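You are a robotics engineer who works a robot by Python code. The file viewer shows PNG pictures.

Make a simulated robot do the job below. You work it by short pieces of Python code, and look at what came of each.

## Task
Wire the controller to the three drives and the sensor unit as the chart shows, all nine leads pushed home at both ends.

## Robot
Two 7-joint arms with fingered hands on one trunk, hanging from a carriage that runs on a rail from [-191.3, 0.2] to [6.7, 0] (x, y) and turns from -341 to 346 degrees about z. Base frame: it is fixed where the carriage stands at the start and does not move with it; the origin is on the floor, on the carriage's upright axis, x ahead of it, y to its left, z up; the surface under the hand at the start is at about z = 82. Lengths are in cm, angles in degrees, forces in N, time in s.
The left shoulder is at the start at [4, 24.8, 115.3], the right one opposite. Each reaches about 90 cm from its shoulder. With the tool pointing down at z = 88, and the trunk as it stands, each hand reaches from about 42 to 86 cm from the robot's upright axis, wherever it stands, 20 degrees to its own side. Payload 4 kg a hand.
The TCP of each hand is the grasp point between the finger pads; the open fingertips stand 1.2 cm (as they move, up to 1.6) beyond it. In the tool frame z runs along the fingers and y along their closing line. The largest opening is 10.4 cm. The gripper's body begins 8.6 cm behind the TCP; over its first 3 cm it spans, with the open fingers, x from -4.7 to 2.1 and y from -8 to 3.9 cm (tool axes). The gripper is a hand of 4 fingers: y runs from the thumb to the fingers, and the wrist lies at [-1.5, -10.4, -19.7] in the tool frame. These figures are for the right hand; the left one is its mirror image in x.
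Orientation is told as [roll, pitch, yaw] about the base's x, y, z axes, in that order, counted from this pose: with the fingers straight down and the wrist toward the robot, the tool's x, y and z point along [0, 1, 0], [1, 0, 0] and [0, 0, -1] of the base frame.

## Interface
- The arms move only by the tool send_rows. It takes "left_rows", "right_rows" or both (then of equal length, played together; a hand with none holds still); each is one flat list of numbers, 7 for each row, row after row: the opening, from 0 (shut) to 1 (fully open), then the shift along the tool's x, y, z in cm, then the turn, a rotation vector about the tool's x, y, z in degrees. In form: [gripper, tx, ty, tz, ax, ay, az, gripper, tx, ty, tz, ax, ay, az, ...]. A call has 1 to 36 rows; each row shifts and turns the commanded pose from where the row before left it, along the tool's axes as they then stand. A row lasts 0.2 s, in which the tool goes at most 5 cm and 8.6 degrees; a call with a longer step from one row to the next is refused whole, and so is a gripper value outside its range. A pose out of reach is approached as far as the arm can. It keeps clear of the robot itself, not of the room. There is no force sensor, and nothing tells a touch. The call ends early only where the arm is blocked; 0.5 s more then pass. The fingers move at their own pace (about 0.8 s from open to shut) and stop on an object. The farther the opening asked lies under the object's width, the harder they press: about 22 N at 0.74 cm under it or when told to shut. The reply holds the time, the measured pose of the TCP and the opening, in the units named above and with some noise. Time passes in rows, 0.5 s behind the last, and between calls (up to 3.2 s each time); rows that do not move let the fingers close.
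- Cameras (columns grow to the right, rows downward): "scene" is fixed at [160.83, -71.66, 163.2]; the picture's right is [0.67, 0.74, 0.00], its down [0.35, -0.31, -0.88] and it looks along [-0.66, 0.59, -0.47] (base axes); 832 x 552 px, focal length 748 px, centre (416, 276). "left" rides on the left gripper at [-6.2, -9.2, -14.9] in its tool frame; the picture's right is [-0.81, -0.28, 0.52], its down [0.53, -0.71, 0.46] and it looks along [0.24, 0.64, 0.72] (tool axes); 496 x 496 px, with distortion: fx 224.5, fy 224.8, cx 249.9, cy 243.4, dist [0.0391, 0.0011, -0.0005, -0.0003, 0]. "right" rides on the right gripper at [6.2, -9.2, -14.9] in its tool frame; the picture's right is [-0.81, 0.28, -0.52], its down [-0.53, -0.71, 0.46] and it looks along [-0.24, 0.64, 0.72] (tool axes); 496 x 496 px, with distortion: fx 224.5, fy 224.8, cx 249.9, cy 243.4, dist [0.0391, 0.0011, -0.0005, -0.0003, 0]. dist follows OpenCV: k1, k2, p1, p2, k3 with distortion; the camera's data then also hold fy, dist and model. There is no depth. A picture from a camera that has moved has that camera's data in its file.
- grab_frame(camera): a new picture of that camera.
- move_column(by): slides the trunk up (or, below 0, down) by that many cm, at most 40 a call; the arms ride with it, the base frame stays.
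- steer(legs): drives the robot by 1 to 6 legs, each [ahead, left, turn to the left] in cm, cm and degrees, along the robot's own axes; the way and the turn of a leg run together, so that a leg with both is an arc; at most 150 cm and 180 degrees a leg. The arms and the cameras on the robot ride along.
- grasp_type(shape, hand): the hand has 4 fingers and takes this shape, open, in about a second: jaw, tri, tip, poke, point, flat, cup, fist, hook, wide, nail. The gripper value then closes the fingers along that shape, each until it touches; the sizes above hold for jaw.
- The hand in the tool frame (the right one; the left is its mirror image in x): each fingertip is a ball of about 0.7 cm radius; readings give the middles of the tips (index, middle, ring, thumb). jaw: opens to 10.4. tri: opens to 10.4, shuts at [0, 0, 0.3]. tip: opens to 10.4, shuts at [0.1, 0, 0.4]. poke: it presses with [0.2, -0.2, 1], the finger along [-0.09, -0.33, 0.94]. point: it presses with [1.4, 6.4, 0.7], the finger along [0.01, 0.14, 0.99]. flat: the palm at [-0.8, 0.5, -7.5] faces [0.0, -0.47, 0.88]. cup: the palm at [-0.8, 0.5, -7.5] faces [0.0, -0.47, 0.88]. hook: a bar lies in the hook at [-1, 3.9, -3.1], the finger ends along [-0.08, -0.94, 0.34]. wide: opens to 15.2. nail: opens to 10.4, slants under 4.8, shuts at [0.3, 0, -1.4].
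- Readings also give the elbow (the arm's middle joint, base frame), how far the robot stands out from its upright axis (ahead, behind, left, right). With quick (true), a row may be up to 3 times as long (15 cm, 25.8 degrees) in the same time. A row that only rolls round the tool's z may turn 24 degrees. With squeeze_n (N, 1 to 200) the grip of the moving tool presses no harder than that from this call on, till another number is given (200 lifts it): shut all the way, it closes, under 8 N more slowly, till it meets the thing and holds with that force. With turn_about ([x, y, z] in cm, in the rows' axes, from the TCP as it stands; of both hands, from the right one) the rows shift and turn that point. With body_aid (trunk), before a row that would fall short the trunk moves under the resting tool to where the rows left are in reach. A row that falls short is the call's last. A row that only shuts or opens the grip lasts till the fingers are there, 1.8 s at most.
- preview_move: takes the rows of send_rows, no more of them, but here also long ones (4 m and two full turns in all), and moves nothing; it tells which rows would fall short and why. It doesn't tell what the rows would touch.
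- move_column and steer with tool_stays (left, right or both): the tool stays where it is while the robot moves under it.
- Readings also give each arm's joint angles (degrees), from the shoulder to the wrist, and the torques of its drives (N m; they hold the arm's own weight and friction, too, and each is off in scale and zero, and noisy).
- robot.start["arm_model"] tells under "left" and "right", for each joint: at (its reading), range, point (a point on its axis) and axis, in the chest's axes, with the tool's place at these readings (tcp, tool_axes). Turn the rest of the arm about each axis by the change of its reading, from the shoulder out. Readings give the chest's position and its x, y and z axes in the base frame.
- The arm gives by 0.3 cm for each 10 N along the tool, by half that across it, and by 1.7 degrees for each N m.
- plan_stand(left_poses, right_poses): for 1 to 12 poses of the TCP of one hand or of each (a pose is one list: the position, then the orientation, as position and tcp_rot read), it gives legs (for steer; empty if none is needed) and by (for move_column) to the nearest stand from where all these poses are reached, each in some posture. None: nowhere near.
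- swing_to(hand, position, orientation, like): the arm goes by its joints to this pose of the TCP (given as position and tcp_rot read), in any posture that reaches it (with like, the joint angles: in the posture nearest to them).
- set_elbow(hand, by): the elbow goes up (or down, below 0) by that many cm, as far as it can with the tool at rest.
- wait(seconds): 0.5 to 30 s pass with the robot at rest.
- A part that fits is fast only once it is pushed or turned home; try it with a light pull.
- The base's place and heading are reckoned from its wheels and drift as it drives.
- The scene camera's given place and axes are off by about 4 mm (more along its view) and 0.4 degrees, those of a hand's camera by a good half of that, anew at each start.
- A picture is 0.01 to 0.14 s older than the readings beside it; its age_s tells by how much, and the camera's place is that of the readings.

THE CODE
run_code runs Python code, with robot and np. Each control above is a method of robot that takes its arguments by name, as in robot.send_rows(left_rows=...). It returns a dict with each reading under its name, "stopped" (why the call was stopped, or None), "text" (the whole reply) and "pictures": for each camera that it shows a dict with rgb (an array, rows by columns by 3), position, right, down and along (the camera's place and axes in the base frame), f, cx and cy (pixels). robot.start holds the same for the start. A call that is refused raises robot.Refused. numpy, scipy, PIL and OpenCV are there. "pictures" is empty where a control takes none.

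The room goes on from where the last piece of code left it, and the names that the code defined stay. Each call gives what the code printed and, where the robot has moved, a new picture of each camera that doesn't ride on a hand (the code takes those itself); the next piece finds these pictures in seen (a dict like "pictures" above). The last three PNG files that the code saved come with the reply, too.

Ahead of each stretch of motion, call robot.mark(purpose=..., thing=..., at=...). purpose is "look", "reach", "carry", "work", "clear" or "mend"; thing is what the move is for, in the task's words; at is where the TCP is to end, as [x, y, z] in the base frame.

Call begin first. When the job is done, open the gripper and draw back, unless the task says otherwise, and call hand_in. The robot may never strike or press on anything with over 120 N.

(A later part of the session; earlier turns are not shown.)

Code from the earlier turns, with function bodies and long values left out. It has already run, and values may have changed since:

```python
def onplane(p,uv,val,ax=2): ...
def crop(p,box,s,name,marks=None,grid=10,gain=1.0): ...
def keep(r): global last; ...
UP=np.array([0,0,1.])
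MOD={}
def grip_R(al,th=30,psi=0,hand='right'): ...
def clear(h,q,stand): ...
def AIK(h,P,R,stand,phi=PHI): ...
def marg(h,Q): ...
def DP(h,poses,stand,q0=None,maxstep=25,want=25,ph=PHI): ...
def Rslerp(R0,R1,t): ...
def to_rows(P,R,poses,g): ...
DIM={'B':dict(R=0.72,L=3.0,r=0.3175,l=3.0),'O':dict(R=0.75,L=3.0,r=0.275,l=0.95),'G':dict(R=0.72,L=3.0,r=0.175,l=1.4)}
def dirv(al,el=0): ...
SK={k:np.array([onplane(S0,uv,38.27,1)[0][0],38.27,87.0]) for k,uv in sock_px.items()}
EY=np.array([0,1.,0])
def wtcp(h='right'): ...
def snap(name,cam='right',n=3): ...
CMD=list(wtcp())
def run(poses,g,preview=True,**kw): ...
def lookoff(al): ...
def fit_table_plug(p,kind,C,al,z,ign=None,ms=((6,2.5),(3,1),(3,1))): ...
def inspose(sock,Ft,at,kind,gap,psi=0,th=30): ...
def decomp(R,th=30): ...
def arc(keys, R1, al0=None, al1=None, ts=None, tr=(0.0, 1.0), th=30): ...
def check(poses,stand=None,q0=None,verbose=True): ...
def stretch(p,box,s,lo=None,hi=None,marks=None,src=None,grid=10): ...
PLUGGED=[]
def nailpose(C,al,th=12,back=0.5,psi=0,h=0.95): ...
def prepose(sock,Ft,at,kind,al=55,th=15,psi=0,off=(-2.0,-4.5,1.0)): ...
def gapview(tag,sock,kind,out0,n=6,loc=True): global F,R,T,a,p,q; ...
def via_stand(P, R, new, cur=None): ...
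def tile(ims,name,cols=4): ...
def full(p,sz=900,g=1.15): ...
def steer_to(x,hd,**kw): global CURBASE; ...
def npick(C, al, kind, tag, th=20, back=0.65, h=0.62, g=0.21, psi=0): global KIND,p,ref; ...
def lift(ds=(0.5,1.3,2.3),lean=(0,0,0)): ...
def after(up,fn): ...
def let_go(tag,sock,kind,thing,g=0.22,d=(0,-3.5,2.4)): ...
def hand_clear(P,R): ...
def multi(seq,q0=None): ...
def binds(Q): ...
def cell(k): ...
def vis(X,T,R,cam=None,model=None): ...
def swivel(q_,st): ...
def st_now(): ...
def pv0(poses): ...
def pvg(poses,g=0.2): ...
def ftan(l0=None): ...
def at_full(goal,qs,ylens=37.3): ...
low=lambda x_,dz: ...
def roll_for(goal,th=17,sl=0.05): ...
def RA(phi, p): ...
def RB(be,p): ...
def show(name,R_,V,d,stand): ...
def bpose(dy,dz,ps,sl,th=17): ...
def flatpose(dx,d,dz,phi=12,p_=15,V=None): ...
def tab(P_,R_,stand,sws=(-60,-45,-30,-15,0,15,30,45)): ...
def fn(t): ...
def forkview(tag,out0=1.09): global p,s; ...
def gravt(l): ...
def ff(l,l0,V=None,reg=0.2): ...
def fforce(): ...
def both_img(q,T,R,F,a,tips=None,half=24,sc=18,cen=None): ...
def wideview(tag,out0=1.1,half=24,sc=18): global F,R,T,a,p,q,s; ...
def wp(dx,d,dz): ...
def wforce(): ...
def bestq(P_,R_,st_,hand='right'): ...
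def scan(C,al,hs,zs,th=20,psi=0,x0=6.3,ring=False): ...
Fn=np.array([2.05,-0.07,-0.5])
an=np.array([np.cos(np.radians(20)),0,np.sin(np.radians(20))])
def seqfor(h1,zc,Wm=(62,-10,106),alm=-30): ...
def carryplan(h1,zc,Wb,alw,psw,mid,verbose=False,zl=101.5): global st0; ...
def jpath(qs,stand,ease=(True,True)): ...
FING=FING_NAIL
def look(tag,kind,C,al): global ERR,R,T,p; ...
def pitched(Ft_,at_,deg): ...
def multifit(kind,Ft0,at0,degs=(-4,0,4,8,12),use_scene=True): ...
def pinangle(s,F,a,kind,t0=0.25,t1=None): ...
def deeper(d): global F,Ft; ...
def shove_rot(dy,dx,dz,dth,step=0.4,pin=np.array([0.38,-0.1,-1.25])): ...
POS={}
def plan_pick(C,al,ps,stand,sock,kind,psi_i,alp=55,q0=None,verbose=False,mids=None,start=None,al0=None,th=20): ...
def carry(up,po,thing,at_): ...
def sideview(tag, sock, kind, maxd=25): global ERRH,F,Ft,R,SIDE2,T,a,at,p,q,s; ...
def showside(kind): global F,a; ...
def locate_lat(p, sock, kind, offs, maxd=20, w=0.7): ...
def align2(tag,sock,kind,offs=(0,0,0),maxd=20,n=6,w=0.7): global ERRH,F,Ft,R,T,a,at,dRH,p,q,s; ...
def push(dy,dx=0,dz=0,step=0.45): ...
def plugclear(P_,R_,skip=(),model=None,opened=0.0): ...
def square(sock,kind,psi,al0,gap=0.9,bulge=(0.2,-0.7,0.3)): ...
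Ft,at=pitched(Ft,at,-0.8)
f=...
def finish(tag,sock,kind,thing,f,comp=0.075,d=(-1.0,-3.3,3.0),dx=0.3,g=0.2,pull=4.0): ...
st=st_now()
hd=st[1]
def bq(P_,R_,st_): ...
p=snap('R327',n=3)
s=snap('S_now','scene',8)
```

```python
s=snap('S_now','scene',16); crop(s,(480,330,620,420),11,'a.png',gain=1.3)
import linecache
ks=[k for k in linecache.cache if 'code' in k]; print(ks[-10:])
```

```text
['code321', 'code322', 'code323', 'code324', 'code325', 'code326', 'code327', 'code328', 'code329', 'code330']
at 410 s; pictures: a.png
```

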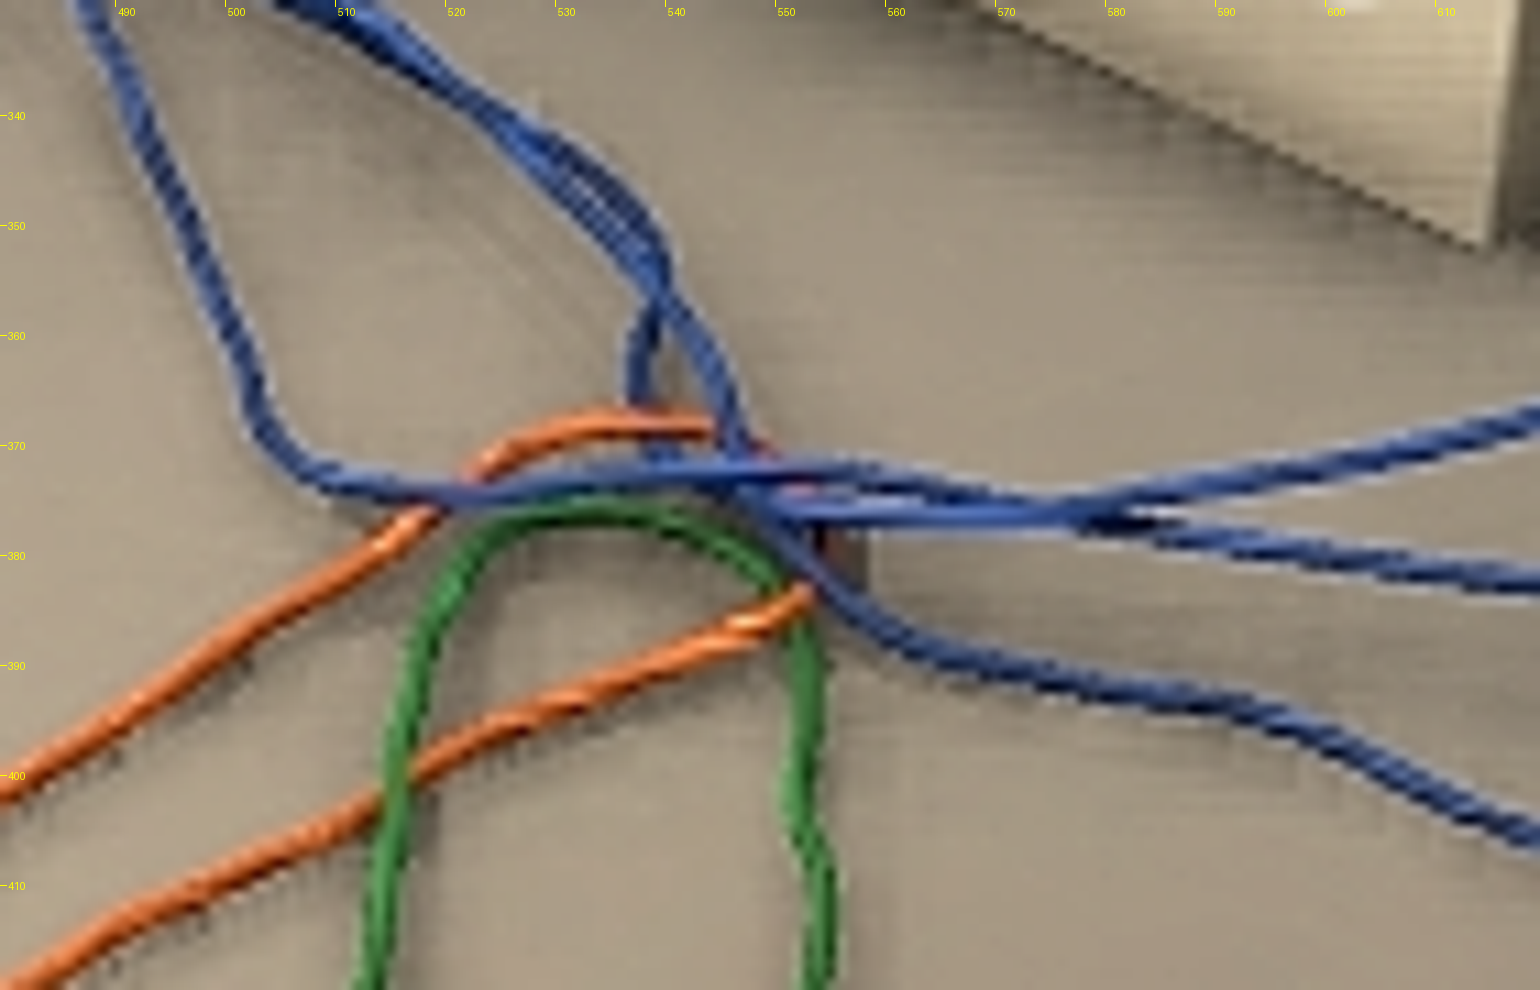

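```python
print(Fn,an,Ft,at)
C,al=POS['O3a']; hs=(64,70,76,82,88,94)
for ps in (-5,-9):
    print('O3a pick psi',ps,hs); Pk,Rk=nailpose(C,al,20,back=0.6,psi=ps,h=0.62)
    for z_ in (104,108,112,116,120): print(z_,' '.join(bq(Pk,Rk,(6.35,h,z_)) for h in hs))
for ps in (-8,0,8):
    Pi,Ri=inspose('3',Fn,an,'O',-0.95,ps,20); print('3 psi',ps,plugclear(Pi,Ri),plugclear(Pi,Ri,opened=0.5))
    for z_ in (108,116,124,132,140): print(z_,' '.join(bq(Pi,Ri,(6.35,h,z_)) for h in hs))
Pi,Ri=inspose('Zm',Fn,an,'O',-0.95,0,20); print('Zm')
for z_ in (108,116,124,132): print(z_,' '.join(bq(Pi,Ri,(6.35,h,z_)) for h in hs))
print(FING)
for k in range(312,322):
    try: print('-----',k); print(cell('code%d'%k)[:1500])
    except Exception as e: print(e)
```

```text
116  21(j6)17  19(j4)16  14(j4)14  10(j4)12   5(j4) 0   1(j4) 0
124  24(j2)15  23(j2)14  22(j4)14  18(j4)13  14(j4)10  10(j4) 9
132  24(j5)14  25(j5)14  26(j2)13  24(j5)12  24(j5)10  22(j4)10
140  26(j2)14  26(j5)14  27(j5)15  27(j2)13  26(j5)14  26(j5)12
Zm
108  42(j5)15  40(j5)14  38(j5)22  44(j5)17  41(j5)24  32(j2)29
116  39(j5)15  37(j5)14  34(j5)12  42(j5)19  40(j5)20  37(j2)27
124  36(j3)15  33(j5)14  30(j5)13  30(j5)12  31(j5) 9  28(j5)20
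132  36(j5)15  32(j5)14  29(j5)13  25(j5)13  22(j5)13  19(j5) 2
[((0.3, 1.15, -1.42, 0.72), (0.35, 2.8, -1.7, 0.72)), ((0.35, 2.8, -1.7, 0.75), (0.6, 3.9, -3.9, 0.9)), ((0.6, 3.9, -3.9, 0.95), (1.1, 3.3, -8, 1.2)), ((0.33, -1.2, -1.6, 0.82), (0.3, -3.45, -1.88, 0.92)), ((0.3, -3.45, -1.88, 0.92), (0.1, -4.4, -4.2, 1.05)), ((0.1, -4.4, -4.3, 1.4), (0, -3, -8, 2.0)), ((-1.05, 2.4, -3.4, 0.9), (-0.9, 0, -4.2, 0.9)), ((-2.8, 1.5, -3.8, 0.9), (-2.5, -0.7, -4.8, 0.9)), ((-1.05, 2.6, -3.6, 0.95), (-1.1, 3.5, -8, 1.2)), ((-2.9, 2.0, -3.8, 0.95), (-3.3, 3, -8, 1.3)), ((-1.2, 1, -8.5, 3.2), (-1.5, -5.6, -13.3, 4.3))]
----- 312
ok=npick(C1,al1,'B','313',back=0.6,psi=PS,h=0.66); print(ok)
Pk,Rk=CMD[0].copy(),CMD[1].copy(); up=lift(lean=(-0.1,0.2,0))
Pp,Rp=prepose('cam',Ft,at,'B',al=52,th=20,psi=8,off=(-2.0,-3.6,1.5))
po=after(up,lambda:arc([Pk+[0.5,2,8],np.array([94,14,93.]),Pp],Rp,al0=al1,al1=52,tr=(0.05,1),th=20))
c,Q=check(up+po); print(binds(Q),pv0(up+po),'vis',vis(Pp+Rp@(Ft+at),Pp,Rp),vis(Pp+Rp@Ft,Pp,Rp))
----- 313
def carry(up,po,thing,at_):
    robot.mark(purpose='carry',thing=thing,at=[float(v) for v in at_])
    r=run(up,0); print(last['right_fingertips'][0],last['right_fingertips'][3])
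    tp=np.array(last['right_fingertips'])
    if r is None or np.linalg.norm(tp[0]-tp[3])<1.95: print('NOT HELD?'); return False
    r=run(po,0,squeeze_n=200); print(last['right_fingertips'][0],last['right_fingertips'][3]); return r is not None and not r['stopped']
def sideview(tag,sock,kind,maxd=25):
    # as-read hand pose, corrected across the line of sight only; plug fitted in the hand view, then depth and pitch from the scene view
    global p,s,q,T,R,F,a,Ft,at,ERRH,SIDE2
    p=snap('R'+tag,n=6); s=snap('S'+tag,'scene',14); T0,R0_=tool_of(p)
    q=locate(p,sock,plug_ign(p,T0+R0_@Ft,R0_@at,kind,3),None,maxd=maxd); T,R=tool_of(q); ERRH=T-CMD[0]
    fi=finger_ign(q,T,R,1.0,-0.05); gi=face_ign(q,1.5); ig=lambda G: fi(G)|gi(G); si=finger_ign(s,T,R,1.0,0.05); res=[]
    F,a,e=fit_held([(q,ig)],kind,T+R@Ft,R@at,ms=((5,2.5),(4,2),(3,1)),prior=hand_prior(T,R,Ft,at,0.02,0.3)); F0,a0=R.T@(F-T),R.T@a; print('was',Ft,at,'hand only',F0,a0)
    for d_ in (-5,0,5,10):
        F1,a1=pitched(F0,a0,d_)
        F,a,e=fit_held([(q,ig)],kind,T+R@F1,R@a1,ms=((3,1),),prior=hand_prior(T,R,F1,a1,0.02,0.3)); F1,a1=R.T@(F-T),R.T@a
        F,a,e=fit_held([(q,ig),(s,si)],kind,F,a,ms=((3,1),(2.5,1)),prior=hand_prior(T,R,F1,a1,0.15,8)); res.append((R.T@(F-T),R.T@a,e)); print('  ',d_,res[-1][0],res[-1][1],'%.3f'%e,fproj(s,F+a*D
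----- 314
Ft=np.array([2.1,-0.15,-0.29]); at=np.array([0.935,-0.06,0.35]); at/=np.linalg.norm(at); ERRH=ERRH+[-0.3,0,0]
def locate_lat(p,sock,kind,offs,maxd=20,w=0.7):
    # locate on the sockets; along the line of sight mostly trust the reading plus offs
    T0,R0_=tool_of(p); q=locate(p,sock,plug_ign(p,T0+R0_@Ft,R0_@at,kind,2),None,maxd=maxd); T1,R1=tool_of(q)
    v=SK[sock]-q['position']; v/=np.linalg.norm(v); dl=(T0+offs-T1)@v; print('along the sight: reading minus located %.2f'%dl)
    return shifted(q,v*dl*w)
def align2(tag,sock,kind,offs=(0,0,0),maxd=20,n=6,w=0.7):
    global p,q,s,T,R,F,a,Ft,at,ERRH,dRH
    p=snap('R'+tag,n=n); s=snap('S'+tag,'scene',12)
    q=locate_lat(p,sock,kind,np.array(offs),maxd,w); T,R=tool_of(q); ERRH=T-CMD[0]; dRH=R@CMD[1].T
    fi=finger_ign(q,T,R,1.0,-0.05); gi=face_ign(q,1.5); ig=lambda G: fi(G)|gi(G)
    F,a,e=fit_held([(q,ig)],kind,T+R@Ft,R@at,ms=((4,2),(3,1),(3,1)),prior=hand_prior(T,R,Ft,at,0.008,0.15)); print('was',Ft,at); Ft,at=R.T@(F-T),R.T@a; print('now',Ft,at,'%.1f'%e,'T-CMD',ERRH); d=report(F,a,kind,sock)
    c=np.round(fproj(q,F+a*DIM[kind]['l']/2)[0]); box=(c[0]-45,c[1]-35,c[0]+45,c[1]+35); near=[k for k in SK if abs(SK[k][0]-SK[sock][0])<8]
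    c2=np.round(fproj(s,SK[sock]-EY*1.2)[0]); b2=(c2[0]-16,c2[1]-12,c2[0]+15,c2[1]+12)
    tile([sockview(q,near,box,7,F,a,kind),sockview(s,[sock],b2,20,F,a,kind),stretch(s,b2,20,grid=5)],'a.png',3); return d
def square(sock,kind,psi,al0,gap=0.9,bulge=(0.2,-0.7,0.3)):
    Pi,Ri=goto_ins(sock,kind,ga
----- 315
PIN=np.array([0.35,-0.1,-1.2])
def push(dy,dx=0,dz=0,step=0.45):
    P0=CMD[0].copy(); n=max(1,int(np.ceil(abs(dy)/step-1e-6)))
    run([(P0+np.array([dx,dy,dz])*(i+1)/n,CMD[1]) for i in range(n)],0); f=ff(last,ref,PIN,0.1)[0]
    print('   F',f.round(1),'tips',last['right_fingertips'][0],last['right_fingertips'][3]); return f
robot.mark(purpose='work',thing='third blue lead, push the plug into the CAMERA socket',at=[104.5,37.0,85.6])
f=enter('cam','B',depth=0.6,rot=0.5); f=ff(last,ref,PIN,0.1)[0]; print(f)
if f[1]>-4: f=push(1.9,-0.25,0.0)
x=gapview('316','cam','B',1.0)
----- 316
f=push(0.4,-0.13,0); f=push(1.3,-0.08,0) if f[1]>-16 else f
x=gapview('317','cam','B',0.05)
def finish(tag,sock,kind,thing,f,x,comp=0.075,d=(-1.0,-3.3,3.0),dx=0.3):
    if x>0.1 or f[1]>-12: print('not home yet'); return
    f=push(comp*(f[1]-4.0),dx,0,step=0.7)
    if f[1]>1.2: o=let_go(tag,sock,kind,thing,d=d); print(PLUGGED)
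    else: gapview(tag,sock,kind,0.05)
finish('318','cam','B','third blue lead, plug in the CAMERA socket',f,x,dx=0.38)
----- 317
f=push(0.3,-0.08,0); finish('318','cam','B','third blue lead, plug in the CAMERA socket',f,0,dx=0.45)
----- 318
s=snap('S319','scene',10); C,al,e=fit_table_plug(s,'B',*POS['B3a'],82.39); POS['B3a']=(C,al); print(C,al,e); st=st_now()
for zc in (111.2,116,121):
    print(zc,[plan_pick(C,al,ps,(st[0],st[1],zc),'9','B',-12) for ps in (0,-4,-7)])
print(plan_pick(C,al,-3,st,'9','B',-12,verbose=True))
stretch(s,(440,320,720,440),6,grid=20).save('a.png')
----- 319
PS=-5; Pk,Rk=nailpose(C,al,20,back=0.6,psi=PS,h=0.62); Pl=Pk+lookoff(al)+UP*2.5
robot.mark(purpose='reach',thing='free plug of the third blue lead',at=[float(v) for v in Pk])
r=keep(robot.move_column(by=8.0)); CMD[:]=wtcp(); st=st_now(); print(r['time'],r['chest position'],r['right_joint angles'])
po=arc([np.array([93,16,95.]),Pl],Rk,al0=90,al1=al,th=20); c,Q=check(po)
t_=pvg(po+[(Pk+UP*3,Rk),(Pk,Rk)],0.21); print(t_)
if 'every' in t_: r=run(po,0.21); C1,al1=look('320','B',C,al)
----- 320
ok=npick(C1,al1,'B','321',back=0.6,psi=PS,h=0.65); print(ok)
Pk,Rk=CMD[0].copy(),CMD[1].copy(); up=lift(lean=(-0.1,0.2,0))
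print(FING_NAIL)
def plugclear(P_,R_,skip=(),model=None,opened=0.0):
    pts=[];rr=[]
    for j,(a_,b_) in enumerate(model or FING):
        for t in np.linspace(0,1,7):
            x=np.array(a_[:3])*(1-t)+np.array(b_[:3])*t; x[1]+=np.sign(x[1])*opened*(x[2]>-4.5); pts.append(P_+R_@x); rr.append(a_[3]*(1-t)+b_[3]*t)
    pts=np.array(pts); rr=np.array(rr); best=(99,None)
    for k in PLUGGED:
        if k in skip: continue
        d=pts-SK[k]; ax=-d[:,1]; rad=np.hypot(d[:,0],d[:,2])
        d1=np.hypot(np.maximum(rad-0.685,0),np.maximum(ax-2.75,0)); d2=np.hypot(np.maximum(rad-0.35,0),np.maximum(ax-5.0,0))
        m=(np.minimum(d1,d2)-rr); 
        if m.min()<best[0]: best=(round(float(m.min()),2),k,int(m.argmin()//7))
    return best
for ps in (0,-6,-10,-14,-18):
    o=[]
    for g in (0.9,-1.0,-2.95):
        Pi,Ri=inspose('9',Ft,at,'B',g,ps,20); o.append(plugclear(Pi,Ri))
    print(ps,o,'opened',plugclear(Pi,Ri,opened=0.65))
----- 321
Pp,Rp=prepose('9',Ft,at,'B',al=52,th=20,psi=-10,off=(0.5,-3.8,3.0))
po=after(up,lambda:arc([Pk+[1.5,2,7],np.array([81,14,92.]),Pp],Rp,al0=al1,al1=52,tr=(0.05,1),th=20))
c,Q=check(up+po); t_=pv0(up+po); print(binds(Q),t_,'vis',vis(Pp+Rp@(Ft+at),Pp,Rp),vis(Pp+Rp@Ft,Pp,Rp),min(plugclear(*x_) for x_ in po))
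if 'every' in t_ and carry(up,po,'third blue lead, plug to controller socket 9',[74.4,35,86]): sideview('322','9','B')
at 410 s; pictures: none, as the robot has not moved
```

```python
print(Fn,an,Ft,at)
C,al=POS['O3a']; hs=(64,70,76,82,88,94)
for ps in (-5,-9):
    print('O3a pick psi',ps,hs); Pk,Rk=nailpose(C,al,20,back=0.6,psi=ps,h=0.62)
    for z_ in (104,108,112,116,120): print(z_,' '.join(bq(Pk,Rk,(6.35,h,z_)) for h in hs))
for ps in (-8,0,8):
    Pi,Ri=inspose('3',Fn,an,'O',-0.95,ps,20); print('3 psi',ps,plugclear(Pi,Ri),plugclear(Pi,Ri,opened=0.5))
    for z_ in (108,116,124,132,140): print(z_,' '.join(bq(Pi,Ri,(6.35,h,z_)) for h in hs))
print(last['text'])
```

```text
[ 2.05 -0.07 -0.5 ] [0.94 0.   0.34] [ 2.05 -0.04 -0.17] [ 0.94 -0.04  0.33]
O3a pick psi -5 (64, 70, 76, 82, 88, 94)
104    --       --       --      7(j6) 0   7(j6) 0    --   
108    --       --      3(j3) 0   3(j6) 0   2(j4) 0    --   
112    --       --       --       --       --       --   
116    --       --       --       --       --       --   
120    --       --       --       --       --       --   
O3a pick psi -9 (64, 70, 76, 82, 88, 94)
104   2(j6) 0   2(j6) 0  14(j6) 7  17(j6)13  17(j6)16  15(j6)20
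108    --      7(j6) 0   5(j6) 0  18(j6)12  19(j6)17  17(j6)20
112    --     10(j4) 4  11(j6) 4  17(j6) 7  17(j4)15   8(j4) 5
116    --       --       --      7(j4) 0    --       --   
120    --       --       --       --       --       --   
3 psi -8 (-0.27, '4', 1) (-0.7, '4', 1)
108  21(j4)11  16(j4) 9  11(j4) 9   6(j4) 0   1(j4) 0    --   
116  24(j4)16  19(j4)14  14(j4)12   9(j4)15   5(j4) 0   1(j4) 0
124  25(j5)13  23(j5)13  21(j4)10  16(j4) 8  13(j4) 4   9(j4) 7
132  19(j5)11  18(j3)10  15(j5) 8  12(j3) 7  10(j5) 2   7(j5) 0
140  15(j5)11  14(j5)10  12(j5) 8  11(j5) 5   9(j5) 1   4(j5) 0
3 psi 0 (0.07, '4', 1) (-0.37, '4', 1)
108  20(j4)11  15(j4) 9  10(j4) 8   5(j4) 0   0(j4) 0    --   
116  24(j4)16  19(j4)15  14(j4)14   9(j4)12   5(j4) 0   1(j4) 0
124  22(j5)15  19(j5)13  18(j2)13  17(j5) 9  13(j4) 7   9(j4) 3
132  19(j5)14  19(j5)12  18(j2)11  17(j5)10  17(j2) 8  14(j5) 4
140  20(j2)13  20(j2)12  20(j5)11  20(j5)10  18(j2) 9  17(j5) 7
3 psi 8 (0.35, '4', 1) (0.01, '4', 1)
108  20(j4)10  15(j4)10  10(j4) 7   5(j4) 0   0(j4) 0    --   
116  21(j6)17  19(j4)16  14(j4)14  10(j4)12   5(j4) 0   1(j4) 0
124  24(j2)15  23(j2)14  22(j4)14  18(j4)13  14(j4)10  10(j4) 9
132  24(j5)14  25(j5)14  26(j2)13  24(j5)12  24(j5)10  22(j4)10
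140  26(j2)14  26(j5)14  27(j5)15  27(j2)13  26(j5)14  26(j5)12
time: 409.8
left_position: [-0.29, 36.31, 153.05]
left_tcp_rot: [-58.1, -71.1, 82.6]
left_gripper_width: 10.38
left_shape: jaw
left_fingertips: [[-0.63, 5.85, 0.31], [1.14, 5.95, 0.42], [2.79, 5.96, -0.02], [0.0, -5.93, 0.2]]
left_joint angles: [73.8, 14.6, -15.3, 121.5, 61.5, -52.0, 41.8]
left_joint torques: [15.43, -0.33, 3.55, -1.07, -0.39, 0.71, 0.18]
left_elbow: [-31.89, 28.41, 112.79]
right_position: [74.73, 33.68, 89.13]
right_tcp_rot: [18.8, 14.2, -2.4]
right_gripper_width: 2.21
right_shape: nail
right_fingertips: [[0.33, 1.83, -1.36], [-0.93, -0.42, -4.75], [-2.49, -0.67, -5.47], [0.27, -1.75, -1.47]]
right_joint angles: [23.0, 130.3, -81.8, 110.3, -107.8, 20.5, -55.6]
right_joint torques: [-1.22, 14.97, 4.21, -4.64, -0.05, -0.21, -0.05]
right_elbow: [57.24, 6.83, 136.45]
right joints allow a turn about the tool's z of: [360.0, -180.0]
trunk travel left (down, up): [-31.4, 44.9]
robot x, y, heading: [6.2, -0.51, 100.9]
stands out: [42.3, 9.9, 38.9, 80.1]
chest position: [6.35, -0.0, 119.33]
chest axes: [[-0.1882, 0.9821, 0.0], [-0.9821, -0.1882, 0.0], [0.0, 0.0, 1.0]]
at 410 s; pictures: none, as the robot has not moved
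```

```python
s=snap('S331','scene',12); C,al,e=fit_table_plug(s,'O',*POS['O3a'],82.39); POS['O3a']=(C,al); print(C,al,e)
st=st_now(); H1=83.5; Z1=108.5; PS=-8.5
Pk,Rk=nailpose(C,al,20,back=0.6,psi=PS,h=0.62); Pl=Pk+lookoff(al)+UP*2.5
st1=(st[0],H1,st[2]); P1,R1=via_stand(CMD[0],CMD[1],st,st1); print('after the turn',P1,decomp(R1,20)[0])
print([hand_clear(*via_stand(CMD[0],CMD[1],st,(st[0],h,st[2]))).min().round(1) for h in (100.9,98,95,90,84)])
dz=st[2]-Z1
po=after([(P1,R1)],lambda:arc([(P1+Pl+UP*dz)/2+[-2,-1,1],Pl+UP*dz],Rk,al0=73,al1=al,th=20))
tail=[(Pk+UP*(dz+3),Rk),(Pk+UP*dz,Rk)]
c,Q=check(po+tail,st1); print(binds(Q)); print(Q[::3].round())
# the same rows as they would be from the present stand
po0=[via_stand(P_,R_,st1,st) for P_,R_ in po+tail]; print(robot.preview_move(right_rows=to_rows(CMD[0],CMD[1],po0,0.21))['text'][:400])
```

```text
[89.79 -6.94 82.39] -90.51577449329696 6.739960404375557
after the turn [81.74 11.65 88.99] 70.4820864223484
[np.float64(4.9), np.float64(7.6), np.float64(7.6), np.float64(7.6), np.float64(7.6)]
n 23 cost 1653 margin 4 clear arm/hand/trunk [22.    7.93 20.95] other arm 42.7 end q [-44. 103. -54.  32.  -7.  97.   9.]
j6@20:4
[[  25.  131.  -82.  111. -109.   24.  -51.]
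 [  33.  132.  -82.  113. -108.   43.  -34.]
 [  32.  131.  -78.  110.  -99.   57.  -20.]
 [  27.  128.  -73.  102.  -86.   68.   -8.]
 [  18.  125.  -69.   90.  -70.   76.    1.]
 [  -5.  122.  -64.   71.  -43.   80.    3.]
 [ -27.  112.  -60.   42.  -19.   96.    6.]
 [ -43.  107.  -63.   35.   -0.   98.    6.]]
every row is in reach
right fingertips at the last pose, as now bent (base frame): [[86.0, 18.4, 93.0], [87.1, 21.1, 96.0], [86.8, 22.8, 96.2], [89.4, 19.4, 93.6]]
at 410 s; pictures: scene
```

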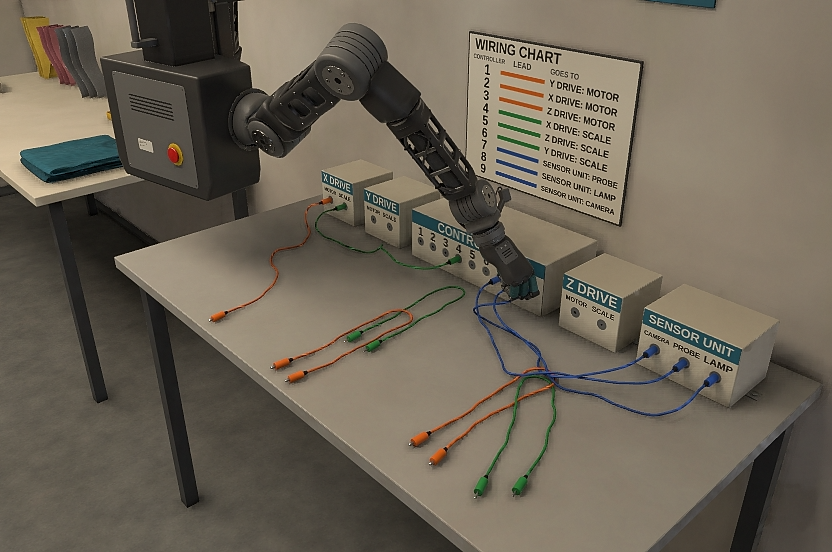

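```python
print(MOD['right']['rng'].T)
st2=(st[0],H1,Z1)
for nm,(P_,R_) in (('pick',(Pk,Rk)),('look',(Pl,Rk))):
    Q=AIK('right',P_,R_,st2); Q=Q[(Q[:,5]>0)&(marg('right',Q)>2)]
    print(nm)
    for q_ in Q[::2]: print('  ',q_.round().astype(int),'m %.0f'%marg('right',q_[None])[0],'sw %.0f'%swivel(q_,st2)[0],np.round(clear('right',q_,st2),1))
```

```text
[[ -66.  -23. -147.    2. -164. -115. -172.]
 [ 170.  147.  147.  144.  164.  115.  172.]]
pick
   [ 88  68 114  32  48 103  -6] m 12 sw 159 [12.8 -0.3 24.6]
   [ 95  69 117  32  39 101  -4] m 14 sw 149 [12.8 -0.3 24.7]
   [102  70 120  32  30  99  -2] m 16 sw 139 [12.8 -0.3 24.8]
   [109  72 123  32  20  98   1] m 17 sw 129 [12.8 -0.3 25. ]
   [117  73 125  32  11  97   3] m 18 sw 119 [12.8 -0.3 25.1]
   [126  75 126  32   2  97   6] m 18 sw 109 [12.8 -0.3 25.2]
   [136  77 126  32  -7  97   9] m 18 sw 99 [12.8 -0.3 25.3]
   [146  78 125  32 -17  98  11] m 17 sw 89 [12.8 -0.3 25.4]
   [159  80 122  32 -26  99  14] m 11 sw 79 [12.8 -0.3 25.5]
   [ 61  64 100  32  86 112 -10] m 3 sw -161 [12.8 -0.3 24.2]
   [ 68  65 104  32  76 110 -10] m 5 sw -171 [12.8 -0.3 24.3]
   [ 74  66 108  32  67 107  -9] m 8 sw 179 [12.8 -0.3 24.4]
   [ 81  67 111  32  58 105  -8] m 10 sw 169 [12.8 -0.3 24.5]
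   [-63 107 -55  32  11  97   3] m 3 sw 119 [12.8 -0.3 25.1]
   [-54 105 -54  32   2  97   6] m 12 sw 109 [12.8 -0.3 25.2]
   [-44 103 -54  32  -7  97   9] m 18 sw 99 [12.8 -0.3 25.3]
   [-34 102 -55  32 -17  98  11] m 17 sw 89 [12.8 -0.3 25.5]
   [-21 100 -58  32 -26  99  14] m 16 sw 79 [12.8 -0.3 25.5]
   [ -5  99 -64  32 -35 100  16] m 15 sw 69 [12.8 -0.3 25.6]
   [ 14  97 -73  32 -45 102  18] m 13 sw 59 [12.8 -0.3 25.6]
   [ 37  97 -86  32 -54 104  20] m 11 sw 49 [12.8 -0.3 25.7]
   [  61   97 -100   32  -63  106   21] m 9 sw 39 [12.8 -0.3 25.7]
   [  82   98 -112   32  -72  108   22] m 7 sw 29 [12.8 -0.3 25.6]
   [ 100   99 -119   32  -82  111   23] m 4 sw 19 [12.8 -0.3 25.6]
look
   [ 97  73 111  16  44 113   2] m 2 sw 153 [18.9  5.8 25.2]
   [101  74 116  16  35 112   3] m 3 sw 143 [18.9  5.8 25.2]
   [106  75 122  16  25 111   4] m 4 sw 133 [18.9  5.8 25.2]
   [110  75 127  16  16 111   5] m 4 sw 123 [18.9  5.8 25.2]
   [115  76 133  16   6 111   7] m 4 sw 113 [18.9  5.8 25.3]
   [119  77 138  16  -3 111   8] m 4 sw 103 [18.9  5.8 25.3]
   [123  78 144  16 -12 111   9] m 3 sw 93 [18.9  5.8 25.3]
   [-61 103 -42  16  -3 111   8] m 4 sw 103 [18.9  5.8 25.3]
   [-57 102 -36  16 -12 111   9] m 4 sw 93 [18.9  5.8 25.3]
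   [-53 100 -30  16 -22 111  11] m 4 sw 83 [18.9  5.8 25.4]
   [-49  99 -24  16 -31 112  12] m 3 sw 73 [18.9  5.8 25.4]
   [-45  98 -17  16 -41 113  13] m 2 sw 63 [18.9  5.8 25.4]
at 410 s; pictures: none, as the robot has not moved
```

```python
for psl,off in ((-8.5,lookoff(al)+UP*2.5),(-14,lookoff(al)+UP*1.5),(-16,lookoff(al)+UP*1.5),(-12,np.array([0.3,3.0,4.5])),(-14,np.array([0.5,3.0,4.8]))):
    Rl=grip_R(al,20,psl); Pl=Pk+off
    po=after([(P1,R1)],lambda:arc([(P1+Pl+UP*dz)/2+[-2,-1,1],Pl+UP*dz],Rl,al0=73,al1=al,th=20))
    tail=[((Pk+Pl)/2+UP*dz,Rslerp(Rl,Rk,0.4)),(Pk+UP*(dz+1.5),Rslerp(Rl,Rk,0.8)),(Pk+UP*dz,Rk)]
    c,Q=check(po+tail,st1); print(psl,off,binds(Q),'elbow',Q[-4:,3].round(),'vis',[vis(C+dirv(al)*t,Pl,Rl) for t in (-1.3,0,1.3,2.3)])
```

```text
n 24 cost 1517 margin 4 clear arm/hand/trunk [22.    7.93 20.95] other arm 42.7 end q [-39. 102. -54.  32. -12.  97.  10.]
-8.5 [1.53 2.99 6.1 ] j6@20:4 elbow [16. 27. 34. 32.] vis [np.float64(4.948212793918277), np.float64(5.814492358150684), np.float64(6.749719812914608), np.float64(7.503641352863521)]
n 24 cost 729 margin 16 clear arm/hand/trunk [21.99  7.9  21.07] other arm 42.7 end q [-13.  99. -60.  32. -31.  99.  15.]
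-14 [1.53 2.99 5.1 ] j6@23:16 elbow [38. 37. 37. 32.] vis [np.float64(4.150258716549809), np.float64(5.051206054079762), np.float64(6.021460406851062), np.float64(6.814839138225507)]
n 24 cost 692 margin 15 clear arm/hand/trunk [22.    7.9  21.05] other arm 42.7 end q [ -5.  99. -64.  32. -35. 100.  16.]
-16 [1.53 2.99 5.1 ] j6@23:15 elbow [43. 40. 38. 32.] vis [np.float64(4.120666622286456), np.float64(5.020468883557262), np.float64(5.990060035851549), np.float64(6.786866860173406)]
n 24 cost 715 margin 16 clear arm/hand/trunk [21.97  7.88 21.1 ] other arm 42.7 end q [-13.  99. -60.  32. -31.  99.  15.]
-12 [0.3 3.  4.5] j6@23:16 elbow [41. 38. 35. 32.] vis [np.float64(4.022060653124492), np.float64(4.872803063967206), np.float64(5.841541210786335), np.float64(6.655047214246645)]
n 24 cost 697 margin 16 clear arm/hand/trunk [21.98  7.89 21.07] other arm 42.7 end q [-13.  99. -60.  32. -31.  99.  15.]
-14 [0.5 3.  4.8] j6@23:16 elbow [44. 41. 37. 32.] vis [np.float64(4.195553275061864), np.float64(5.006309750661043), np.float64(5.955911672140082), np.float64(6.757128590823546)]
at 410 s; pictures: none, as the robot has not moved
```

```python
Rl=grip_R(al,20,-13); Pl=Pk+np.array([1.0,3.0,4.9])
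robot.mark(purpose='reach',thing='plug of the third orange lead',at=[float(v) for v in Pk])
r=steer_to(6.35,H1); st1=st_now(); print(st1)
dz=st1[2]-Z1
po=arc([(CMD[0]+Pl+UP*dz)/2+[-2,-1,1],Pl+UP*dz],Rl,al0=73,al1=al,th=20)
tail=[((Pk+Pl)/2+UP*dz,Rslerp(Rl,Rk,0.4)),(Pk+UP*(dz+1.5),Rslerp(Rl,Rk,0.8)),(Pk+UP*dz,Rk)]
c,Q=check(po+tail,st1); t_=pvg(po+tail,0.21); print(binds(Q),t_)
if 'every' in t_ and c<3000:
    r=run(po,0.21); print(np.round(clear('right',np.array(last['right_joint angles']),st_now()),1),last['right_elbow'])
```

```text
411.3 None [6.55, 0.16, 83.5] [6.34, 0.01, 119.34] tcp [81.7  11.57 89.15] q [23.0, 130.3, -81.8, 110.3, -107.7, 20.4, -55.7]
(6.34, np.float64(83.44279180706913), 119.34)
n 24 cost 739 margin 16 clear arm/hand/trunk [22.14  8.04 21.03] other arm 42.7 end q [-14.  99. -60.  32. -31.  99.  15.]
j6@23:16 every row is in reach
t 416.0 cmd [90.91 -3.6  96.65] err [ 0.06 -0.14 -0.08] [ 0.1  -0.1   0.33] w 2.21 q [14.4, 103.9, -64.2, 39.2, -50.1, 101.8, 24.7] chest [6.36, -0.0, 119.28]
[29.2 15.3 25.4] [63.41, -2.67, 124.34]
at 416 s; pictures: scene
```

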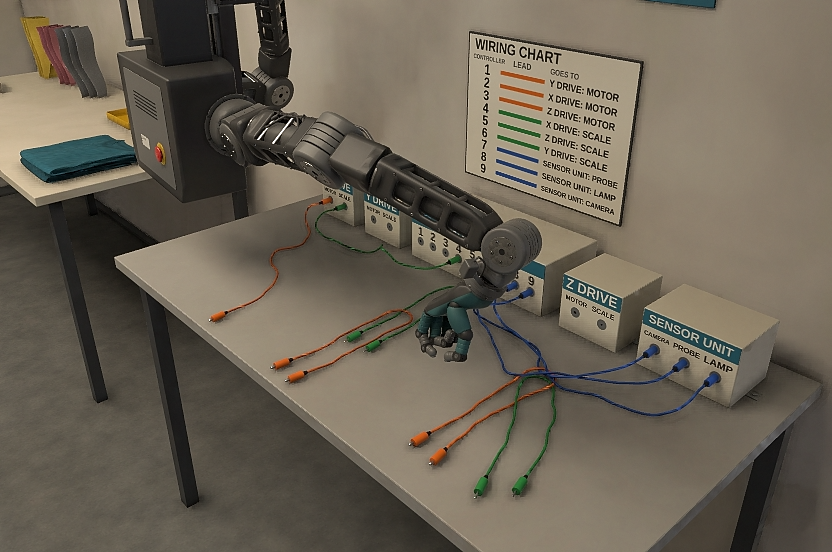

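```python
r=keep(robot.move_column(by=-float(dz))); CMD[:]=[CMD[0]-UP*dz,CMD[1]]; print(r['time'],r['stopped'],r['chest position'],wtcp()[0]-CMD[0],r['right_joint angles'])
C1,al1=look('332','O',C,al)
```

```text
417.8 None [6.25, -0.05, 108.29] [0.14 0.02 0.01] [16.7, 103.6, -64.6, 39.1, -51.9, 102.4, 25.1]
ERR [ 0.17  0.05 -0.03] [89.91 -6.97 82.39] al -90.5 rms 5.6 moved [ 0.12 -0.03  0.  ]
at 418 s; pictures: scene, a.png
```

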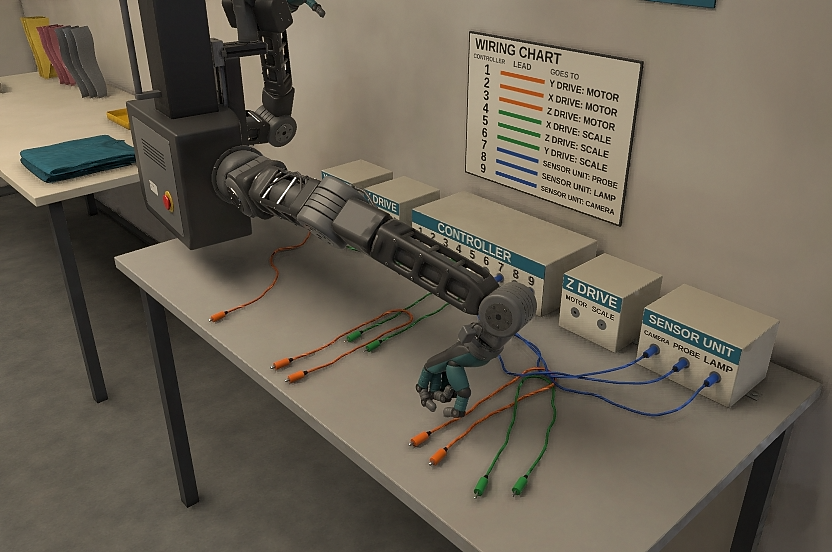

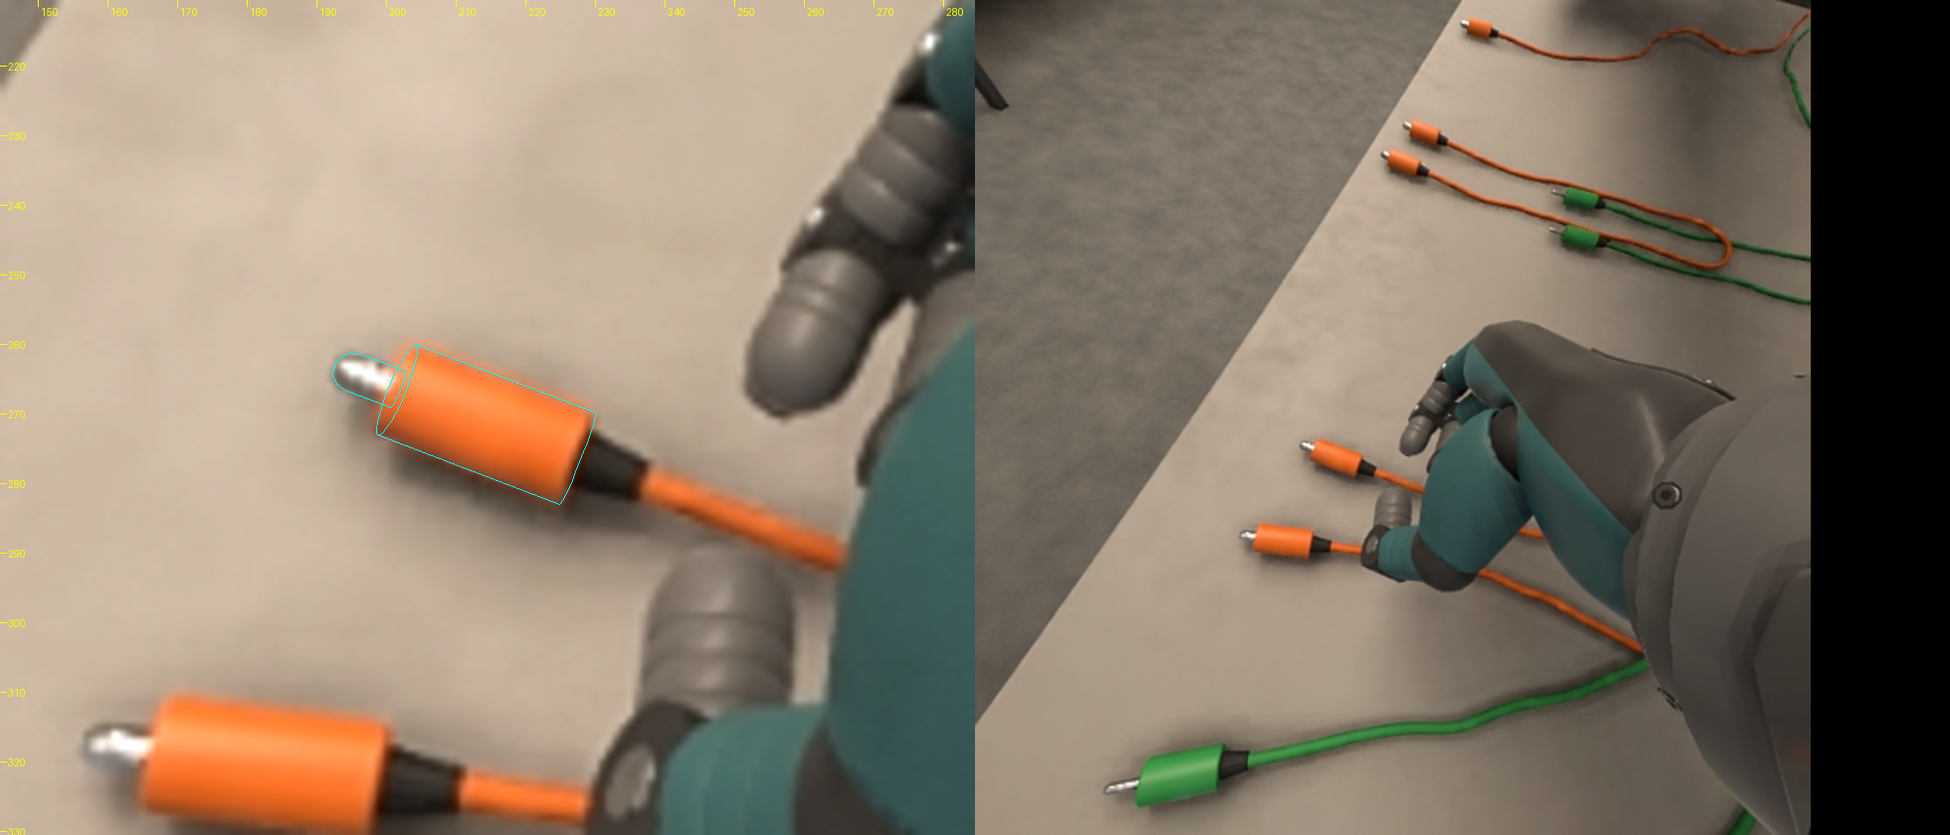

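```python
ok=npick(C1,al1,'O','333',back=0.6,psi=PS,h=0.65); print(ok)
```

```text
t 419.2 cmd [89.86 -6.68 80.97] err [ 0.04 -0.03  0.52] [ 0.    0.2  -0.01] w 2.3 q [16.3, 98.4, -73.6, 33.3, -45.8, 102.4, 18.6] chest [6.29, -0.07, 108.31]
on the table F [-3.78  1.38 10.36] pinch behind the front 1.98 lateral 0.16 above 0.59, plug turned -0.1, rms 4.8
shut 420.8 1.2 [ 0.28  1.27 -1.6 ] [ 0.3  -1.08 -1.53]
on the table [ 1.99  0.15 -0.29] [ 0.94 -0.    0.34] 5.3
True
at 421 s; pictures: scene, b.png
```

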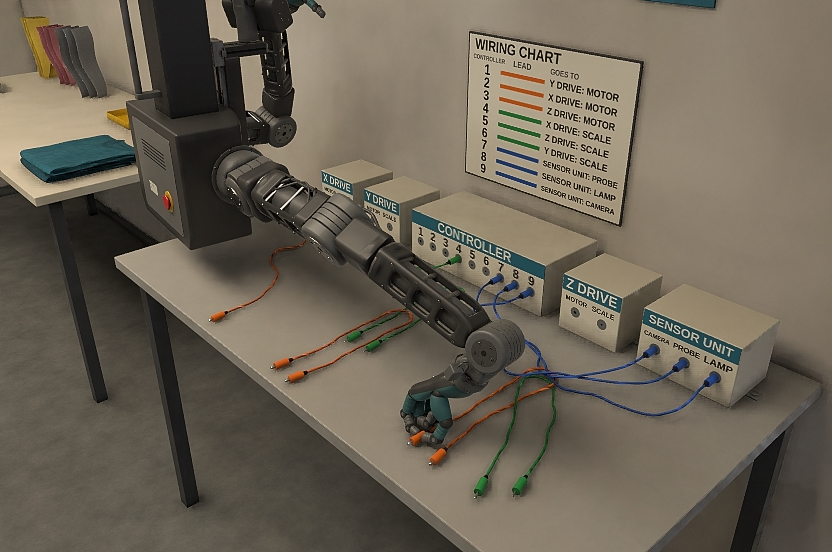

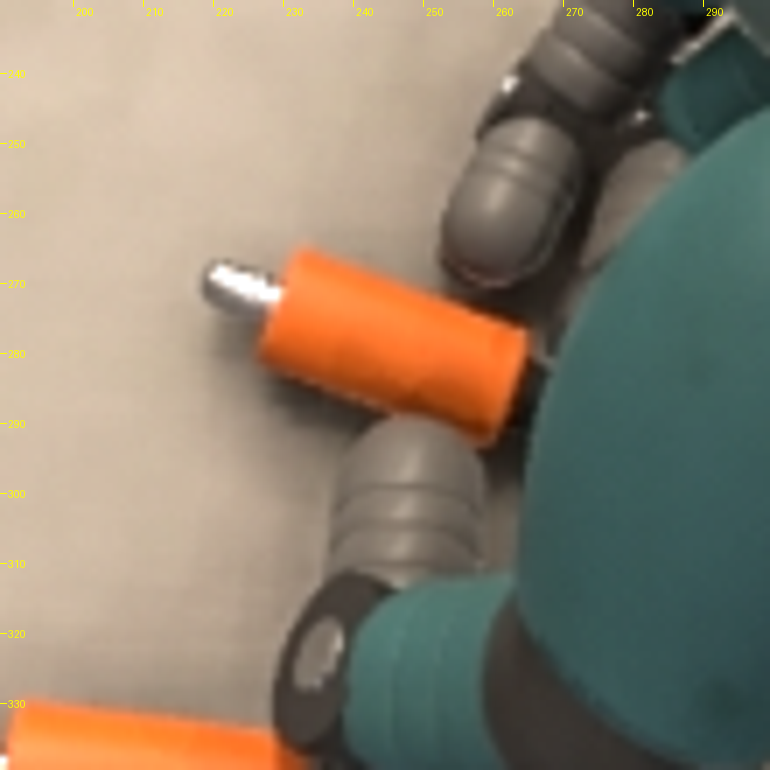

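```python
Pk,Rk=CMD[0].copy(),CMD[1].copy()
for uv in ((450,446),(470,424),(490,411),(515,400),(535,391),(553,383),(549,371),(537,368),(520,374),(533,376),(514,415),(553,410)): print(uv,onplane(s,uv,82.0))
for X in ((94,-3,-78),(93,1,-80),(92,1,-70),(91,4,-75),(90,2,-60),(88,4,-60),(88,6,-50),(85,6,-50),(85,8,-35),(90,8,-90)):
    P_,R_=nailpose(np.array([X[0],X[1],82.39]),X[2],20,back=0.6,psi=-8.5,h=0.62)
    print(X,' | '.join(' '.join(bq(P_,R_,(6.35,h,z_)) for h in (83.5,95)) for z_ in (104,109,114)))
```

```text
(450, 446) [[94.16 -4.11 82.  ]]
(470, 424) [[92.44  2.31 82.  ]]
(490, 411) [[92.32  7.41 82.  ]]
(515, 400) [[93.17 12.98 82.  ]]
(535, 391) [[93.84 17.65 82.  ]]
(553, 383) [[94.48 21.98 82.  ]]
(549, 371) [[91.57 24.44 82.  ]]
(537, 368) [[89.42 23.54 82.  ]]
(520, 374) [[88.55 19.68 82.  ]]
(533, 376) [[90.59 20.97 82.  ]]
(514, 415) [[95.85  9.65 82.  ]]
(553, 410) [[99.49 15.7  82.  ]]
(94, -3, -78)    --       --    |    --       --    |    --       --   
(93, 1, -80)    --       --    |    --       --    |    --       --   
(92, 1, -70)  20(j6)11  23(j6)18 |  17(j6) 8  24(j4)20 |  17(j4) 9  15(j4) 6
(91, 4, -75)  14(j6) 6  19(j6)16 |   8(j6) 0  21(j6)16 |  12(j4) 8   6(j6) 0
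(90, 2, -60)  28(j6)15  31(j6)20 |  32(j6)15  36(j2)20 |  31(j6)12  40(j6)21
(88, 4, -60)  28(j2)15  28(j2)20 |  31(j2)15  33(j2)20 |  34(j6)15  39(j6)21
(88, 6, -50)  28(j2)16  27(j2)20 |  32(j2)16  32(j2)21 |  36(j6)15  38(j2)21
(85, 6, -50)  28(j6)17  23(j2)21 |  32(j2)17  28(j2)21 |  37(j2)16  33(j2)21
(85, 8, -35)  27(j2)15  22(j2)21 |  32(j6)17  26(j2)22 |  37(j6)17  31(j2)22
(90, 8, -90)    --       --    |    --       --    |    --       --
at 421 s; pictures: none, as the robot has not moved
```

```python
up=lift(lean=(-0.2,0.1,0)); st=st_now(); st0=st; Z2=130.0
Pp,Rp=prepose('3',Ft,at,'O',al=52,th=20,psi=8,off=(-2.5,-3.8,2.5)); print(Pp,plugclear(Pp,Rp))
for W,alw in (((68,6,88),-45),((64,8,88),-45),((66,8,88),-60),((62,8,88),-60)):
    W=np.array(W,float); Rw=grip_R(alw,20,-4)
    A=after(up,lambda:arc([Pk+[-4,0.5,5],(Pk+W)/2*[1,1,0]+[-1,-2,88],W],Rw,al0=al1,al1=alw,tr=(0.05,1),th=20))
    B=after([(W,Rw)],lambda:arc([(W+Pp)/2+[-3,-2,2],Pp],Rp,al0=alw,al1=52,th=20))
    Pi,Ri=inspose('3',Ft,at,'O',0.8,10,20); I=[(Pp+(Pi-Pp)*t,Rslerp(Rp,Ri,t)) for t in (0.25,0.5,0.75,1)]+[(Pi+EY*3,Ri)]
    seq=[(P_,R_,st) for P_,R_ in up+A]+[(W,Rw,(st[0],st[1],z_)) for z_ in np.linspace(st[2],Z2,6)]+[(P_,R_,(st[0],st[1],Z2)) for P_,R_ in B+I]
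    r=multi(seq)
    if r is None: print(W,'none'); continue
    Q=r[1]; print(W,alw,'%.0f'%r[0],binds(Q),len(A),len(B),'clear',np.array([clear('right',q_,x_[2]) for q_,x_ in zip(Q,seq)])[3:].min(0).round(1),'max elbow',Q[:,3].max().round())
    for i in (2+len(A),8+len(A),8+len(A)+len(B)//2,8+len(A)+len(B),len(Q)-1): print('     ',Q[i].round().astype(int))
```

```text
[44.5  32.89 88.26] (6.95, '4', 1)
[68.  6. 88.] -45 3367 j6@24:1 8 14 clear [ 5.4  0.2 20.2] max elbow 124.0
      [ 27 130 -60 116 -64  93  34]
      [ -6 106 -52 102 -72  69  40]
      [  16   79  -53  124 -112  111   42]
      [  84   45 -127  114 -115  104   26]
      [  79   56 -128  117 -155   94   -7]
[64.  8. 88.] -45 103023 j5@35:7 9 14 clear [ 5.4  0.2 20.2] max elbow 124.0
      [ 28 129 -56 122 -62  94  42]
      [  3 103 -55 108 -77  73  49]
      [  47   77  -84  124 -107  108   47]
      [  84   45 -127  114 -115  104   26]
      [  79   56 -128  117 -155   94   -7]
[66.  8. 88.] -60 3339 j6@24:3 8 15 clear [ 5.4  0.2 20.2] max elbow 121.0
      [ 23 128 -56 113 -54  92  46]
      [ -1 103 -53  99 -65  72  49]
      [  20   79  -54  121 -104  108   49]
      [  84   45 -127  114 -115  104   26]
      [  79   56 -128  117 -155   94   -7]
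[62.  8. 88.] -60 3015 j6@25:3 9 15 clear [ 5.4  0.2 20.2] max elbow 122.0
      [ 34 127 -60 120 -56  95  54]
      [  5 103 -57 106 -68  70  55]
      [  27   77  -61  122 -103  109   54]
      [  84   45 -127  114 -115  104   26]
      [  79   56 -128  117 -155   94   -7]
at 421 s; pictures: none, as the robot has not moved
```

```python
res=[]
W=np.array([64,8,88.]); alw=-50; Rw=grip_R(alw,20,-4)
q0=np.array([3,103,-55,108,-77,73,49.])
for Z2 in (126,130,134):
  for psp in (0,6):
    for mid in ((56,24,90),(52,22,89),(58,26,89)):
      for tr in ((0,1),(0.15,1)):
        Pp,Rp=prepose('3',Ft,at,'O',al=55,th=20,psi=psp,off=(-0.8,-3.8,2.0))
        B=after([(W,Rw)],lambda:arc([np.array(mid,float),Pp],Rp,al0=alw,al1=55,tr=tr,th=20))
        Pi,Ri=inspose('3',Ft,at,'O',0.8,10,20); I=[(Pp+(Pi-Pp)*t,Rslerp(Rp,Ri,t)) for t in (0.25,0.5,0.75,1)]+[(Pi+EY*3,Ri)]
        r=DP('right',[(W,Rw)]+B+I,(st[0],st[1],Z2),q0)
        if r: res.append((r[0],Z2,psp,mid,tr,binds(r[1]),r[1][-1].round()))
for x_ in sorted(res,key=lambda x:x[0])[:12]: print(x_)
```

```text
(np.float64(1374.4600023144826), 134, 0, (58, 26, 89), (0.15, 1), 'j5@20:7', array([  77.,   51., -132.,  111., -154.,   90.,   -3.]))
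(np.float64(1474.322768405681), 134, 0, (56, 24, 90), (0, 1), 'j5@18:7', array([  77.,   51., -132.,  111., -154.,   90.,   -3.]))
(np.float64(1503.4919012876562), 134, 6, (58, 26, 89), (0.15, 1), 'j5@20:7', array([  77.,   51., -132.,  111., -154.,   90.,   -3.]))
(np.float64(1525.4753301769376), 134, 0, (52, 22, 89), (0.15, 1), 'j5@19:7', array([  77.,   51., -132.,  111., -154.,   90.,   -3.]))
(np.float64(1608.3649250577766), 134, 6, (52, 22, 89), (0.15, 1), 'j5@20:7', array([  77.,   51., -132.,  111., -154.,   90.,   -3.]))
(np.float64(1656.452577870081), 134, 6, (56, 24, 90), (0, 1), 'j5@19:7', array([  77.,   51., -132.,  111., -154.,   90.,   -3.]))
(np.float64(1867.6237362079473), 134, 0, (52, 22, 89), (0, 1), 'j5@18:7', array([  77.,   51., -132.,  111., -154.,   90.,   -3.]))
(np.float64(1951.4359879627873), 130, 0, (58, 26, 89), (0, 1), 'j5@18:7', array([  79.,   56., -128.,  117., -155.,   94.,   -7.]))
(np.float64(1972.8806264589487), 130, 0, (52, 22, 89), (0.15, 1), 'j6@8:7', array([  79.,   56., -128.,  117., -155.,   94.,   -7.]))
(np.float64(2010.2477638336243), 130, 0, (52, 22, 89), (0, 1), 'j6@8:6', array([  79.,   56., -128.,  117., -155.,   94.,   -7.]))
(np.float64(2051.334226841666), 134, 6, (52, 22, 89), (0, 1), 'j5@19:7', array([  77.,   51., -132.,  111., -154.,   90.,   -3.]))
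(np.float64(2170.3012768156664), 130, 0, (56, 24, 90), (0.15, 1), 'j6@7:6', array([  79.,   56., -128.,  117., -155.,   94.,   -7.]))
at 421 s; pictures: none, as the robot has not moved
```

```python
A=after(up,lambda:arc([Pk+[-4,0.5,5],(Pk+W)/2*[1,1,0]+[-1,-2,88],W],Rw,al0=al1,al1=alw,tr=(0.05,1),th=20))
c,Q=check(up+A); t_=pv0(up+A); print(binds(Q),t_)
if 'every' in t_: ok=carry(up,A,'third orange lead, plug to controller socket 3',[48.7,37,86]); print(ok)
s=snap('S334','scene',8); p=snap('R334',n=3); tile([stretch(s,(340,260,720,520),3,grid=20),full(p,780)],'a.png',2)
```

```text
n 12 cost 627 margin 12 clear arm/hand/trunk [13.35  0.29 21.01] other arm 42.7 end q [ 33. 126. -59. 120. -62.  97.  46.]
j6@2:12 every row is in reach
t 421.9 cmd [89.66 -6.58 83.27] err [ 0.23 -0.19 -0.05] [-0.1  -0.2   0.17] w 1.04 q [16.4, 101.7, -73.7, 36.8, -45.2, 102.3, 19.4] chest [6.24, -0.05, 108.28]
[0.28, 1.27, -1.6] [0.19, -1.16, -1.5]
t 424.1 cmd [64.  8. 88.] err [ 0.32 -0.12 -0.16] [ 0.33 -0.24  0.4 ] w 0.91 q [15.1, 134.3, -52.1, 119.9, -53.7, 85.2, 39.3] chest [6.33, 0.01, 108.28]
[0.29, 1.16, -1.35] [0.29, -1.23, -1.46]
True
at 424 s; pictures: scene, a.png
```

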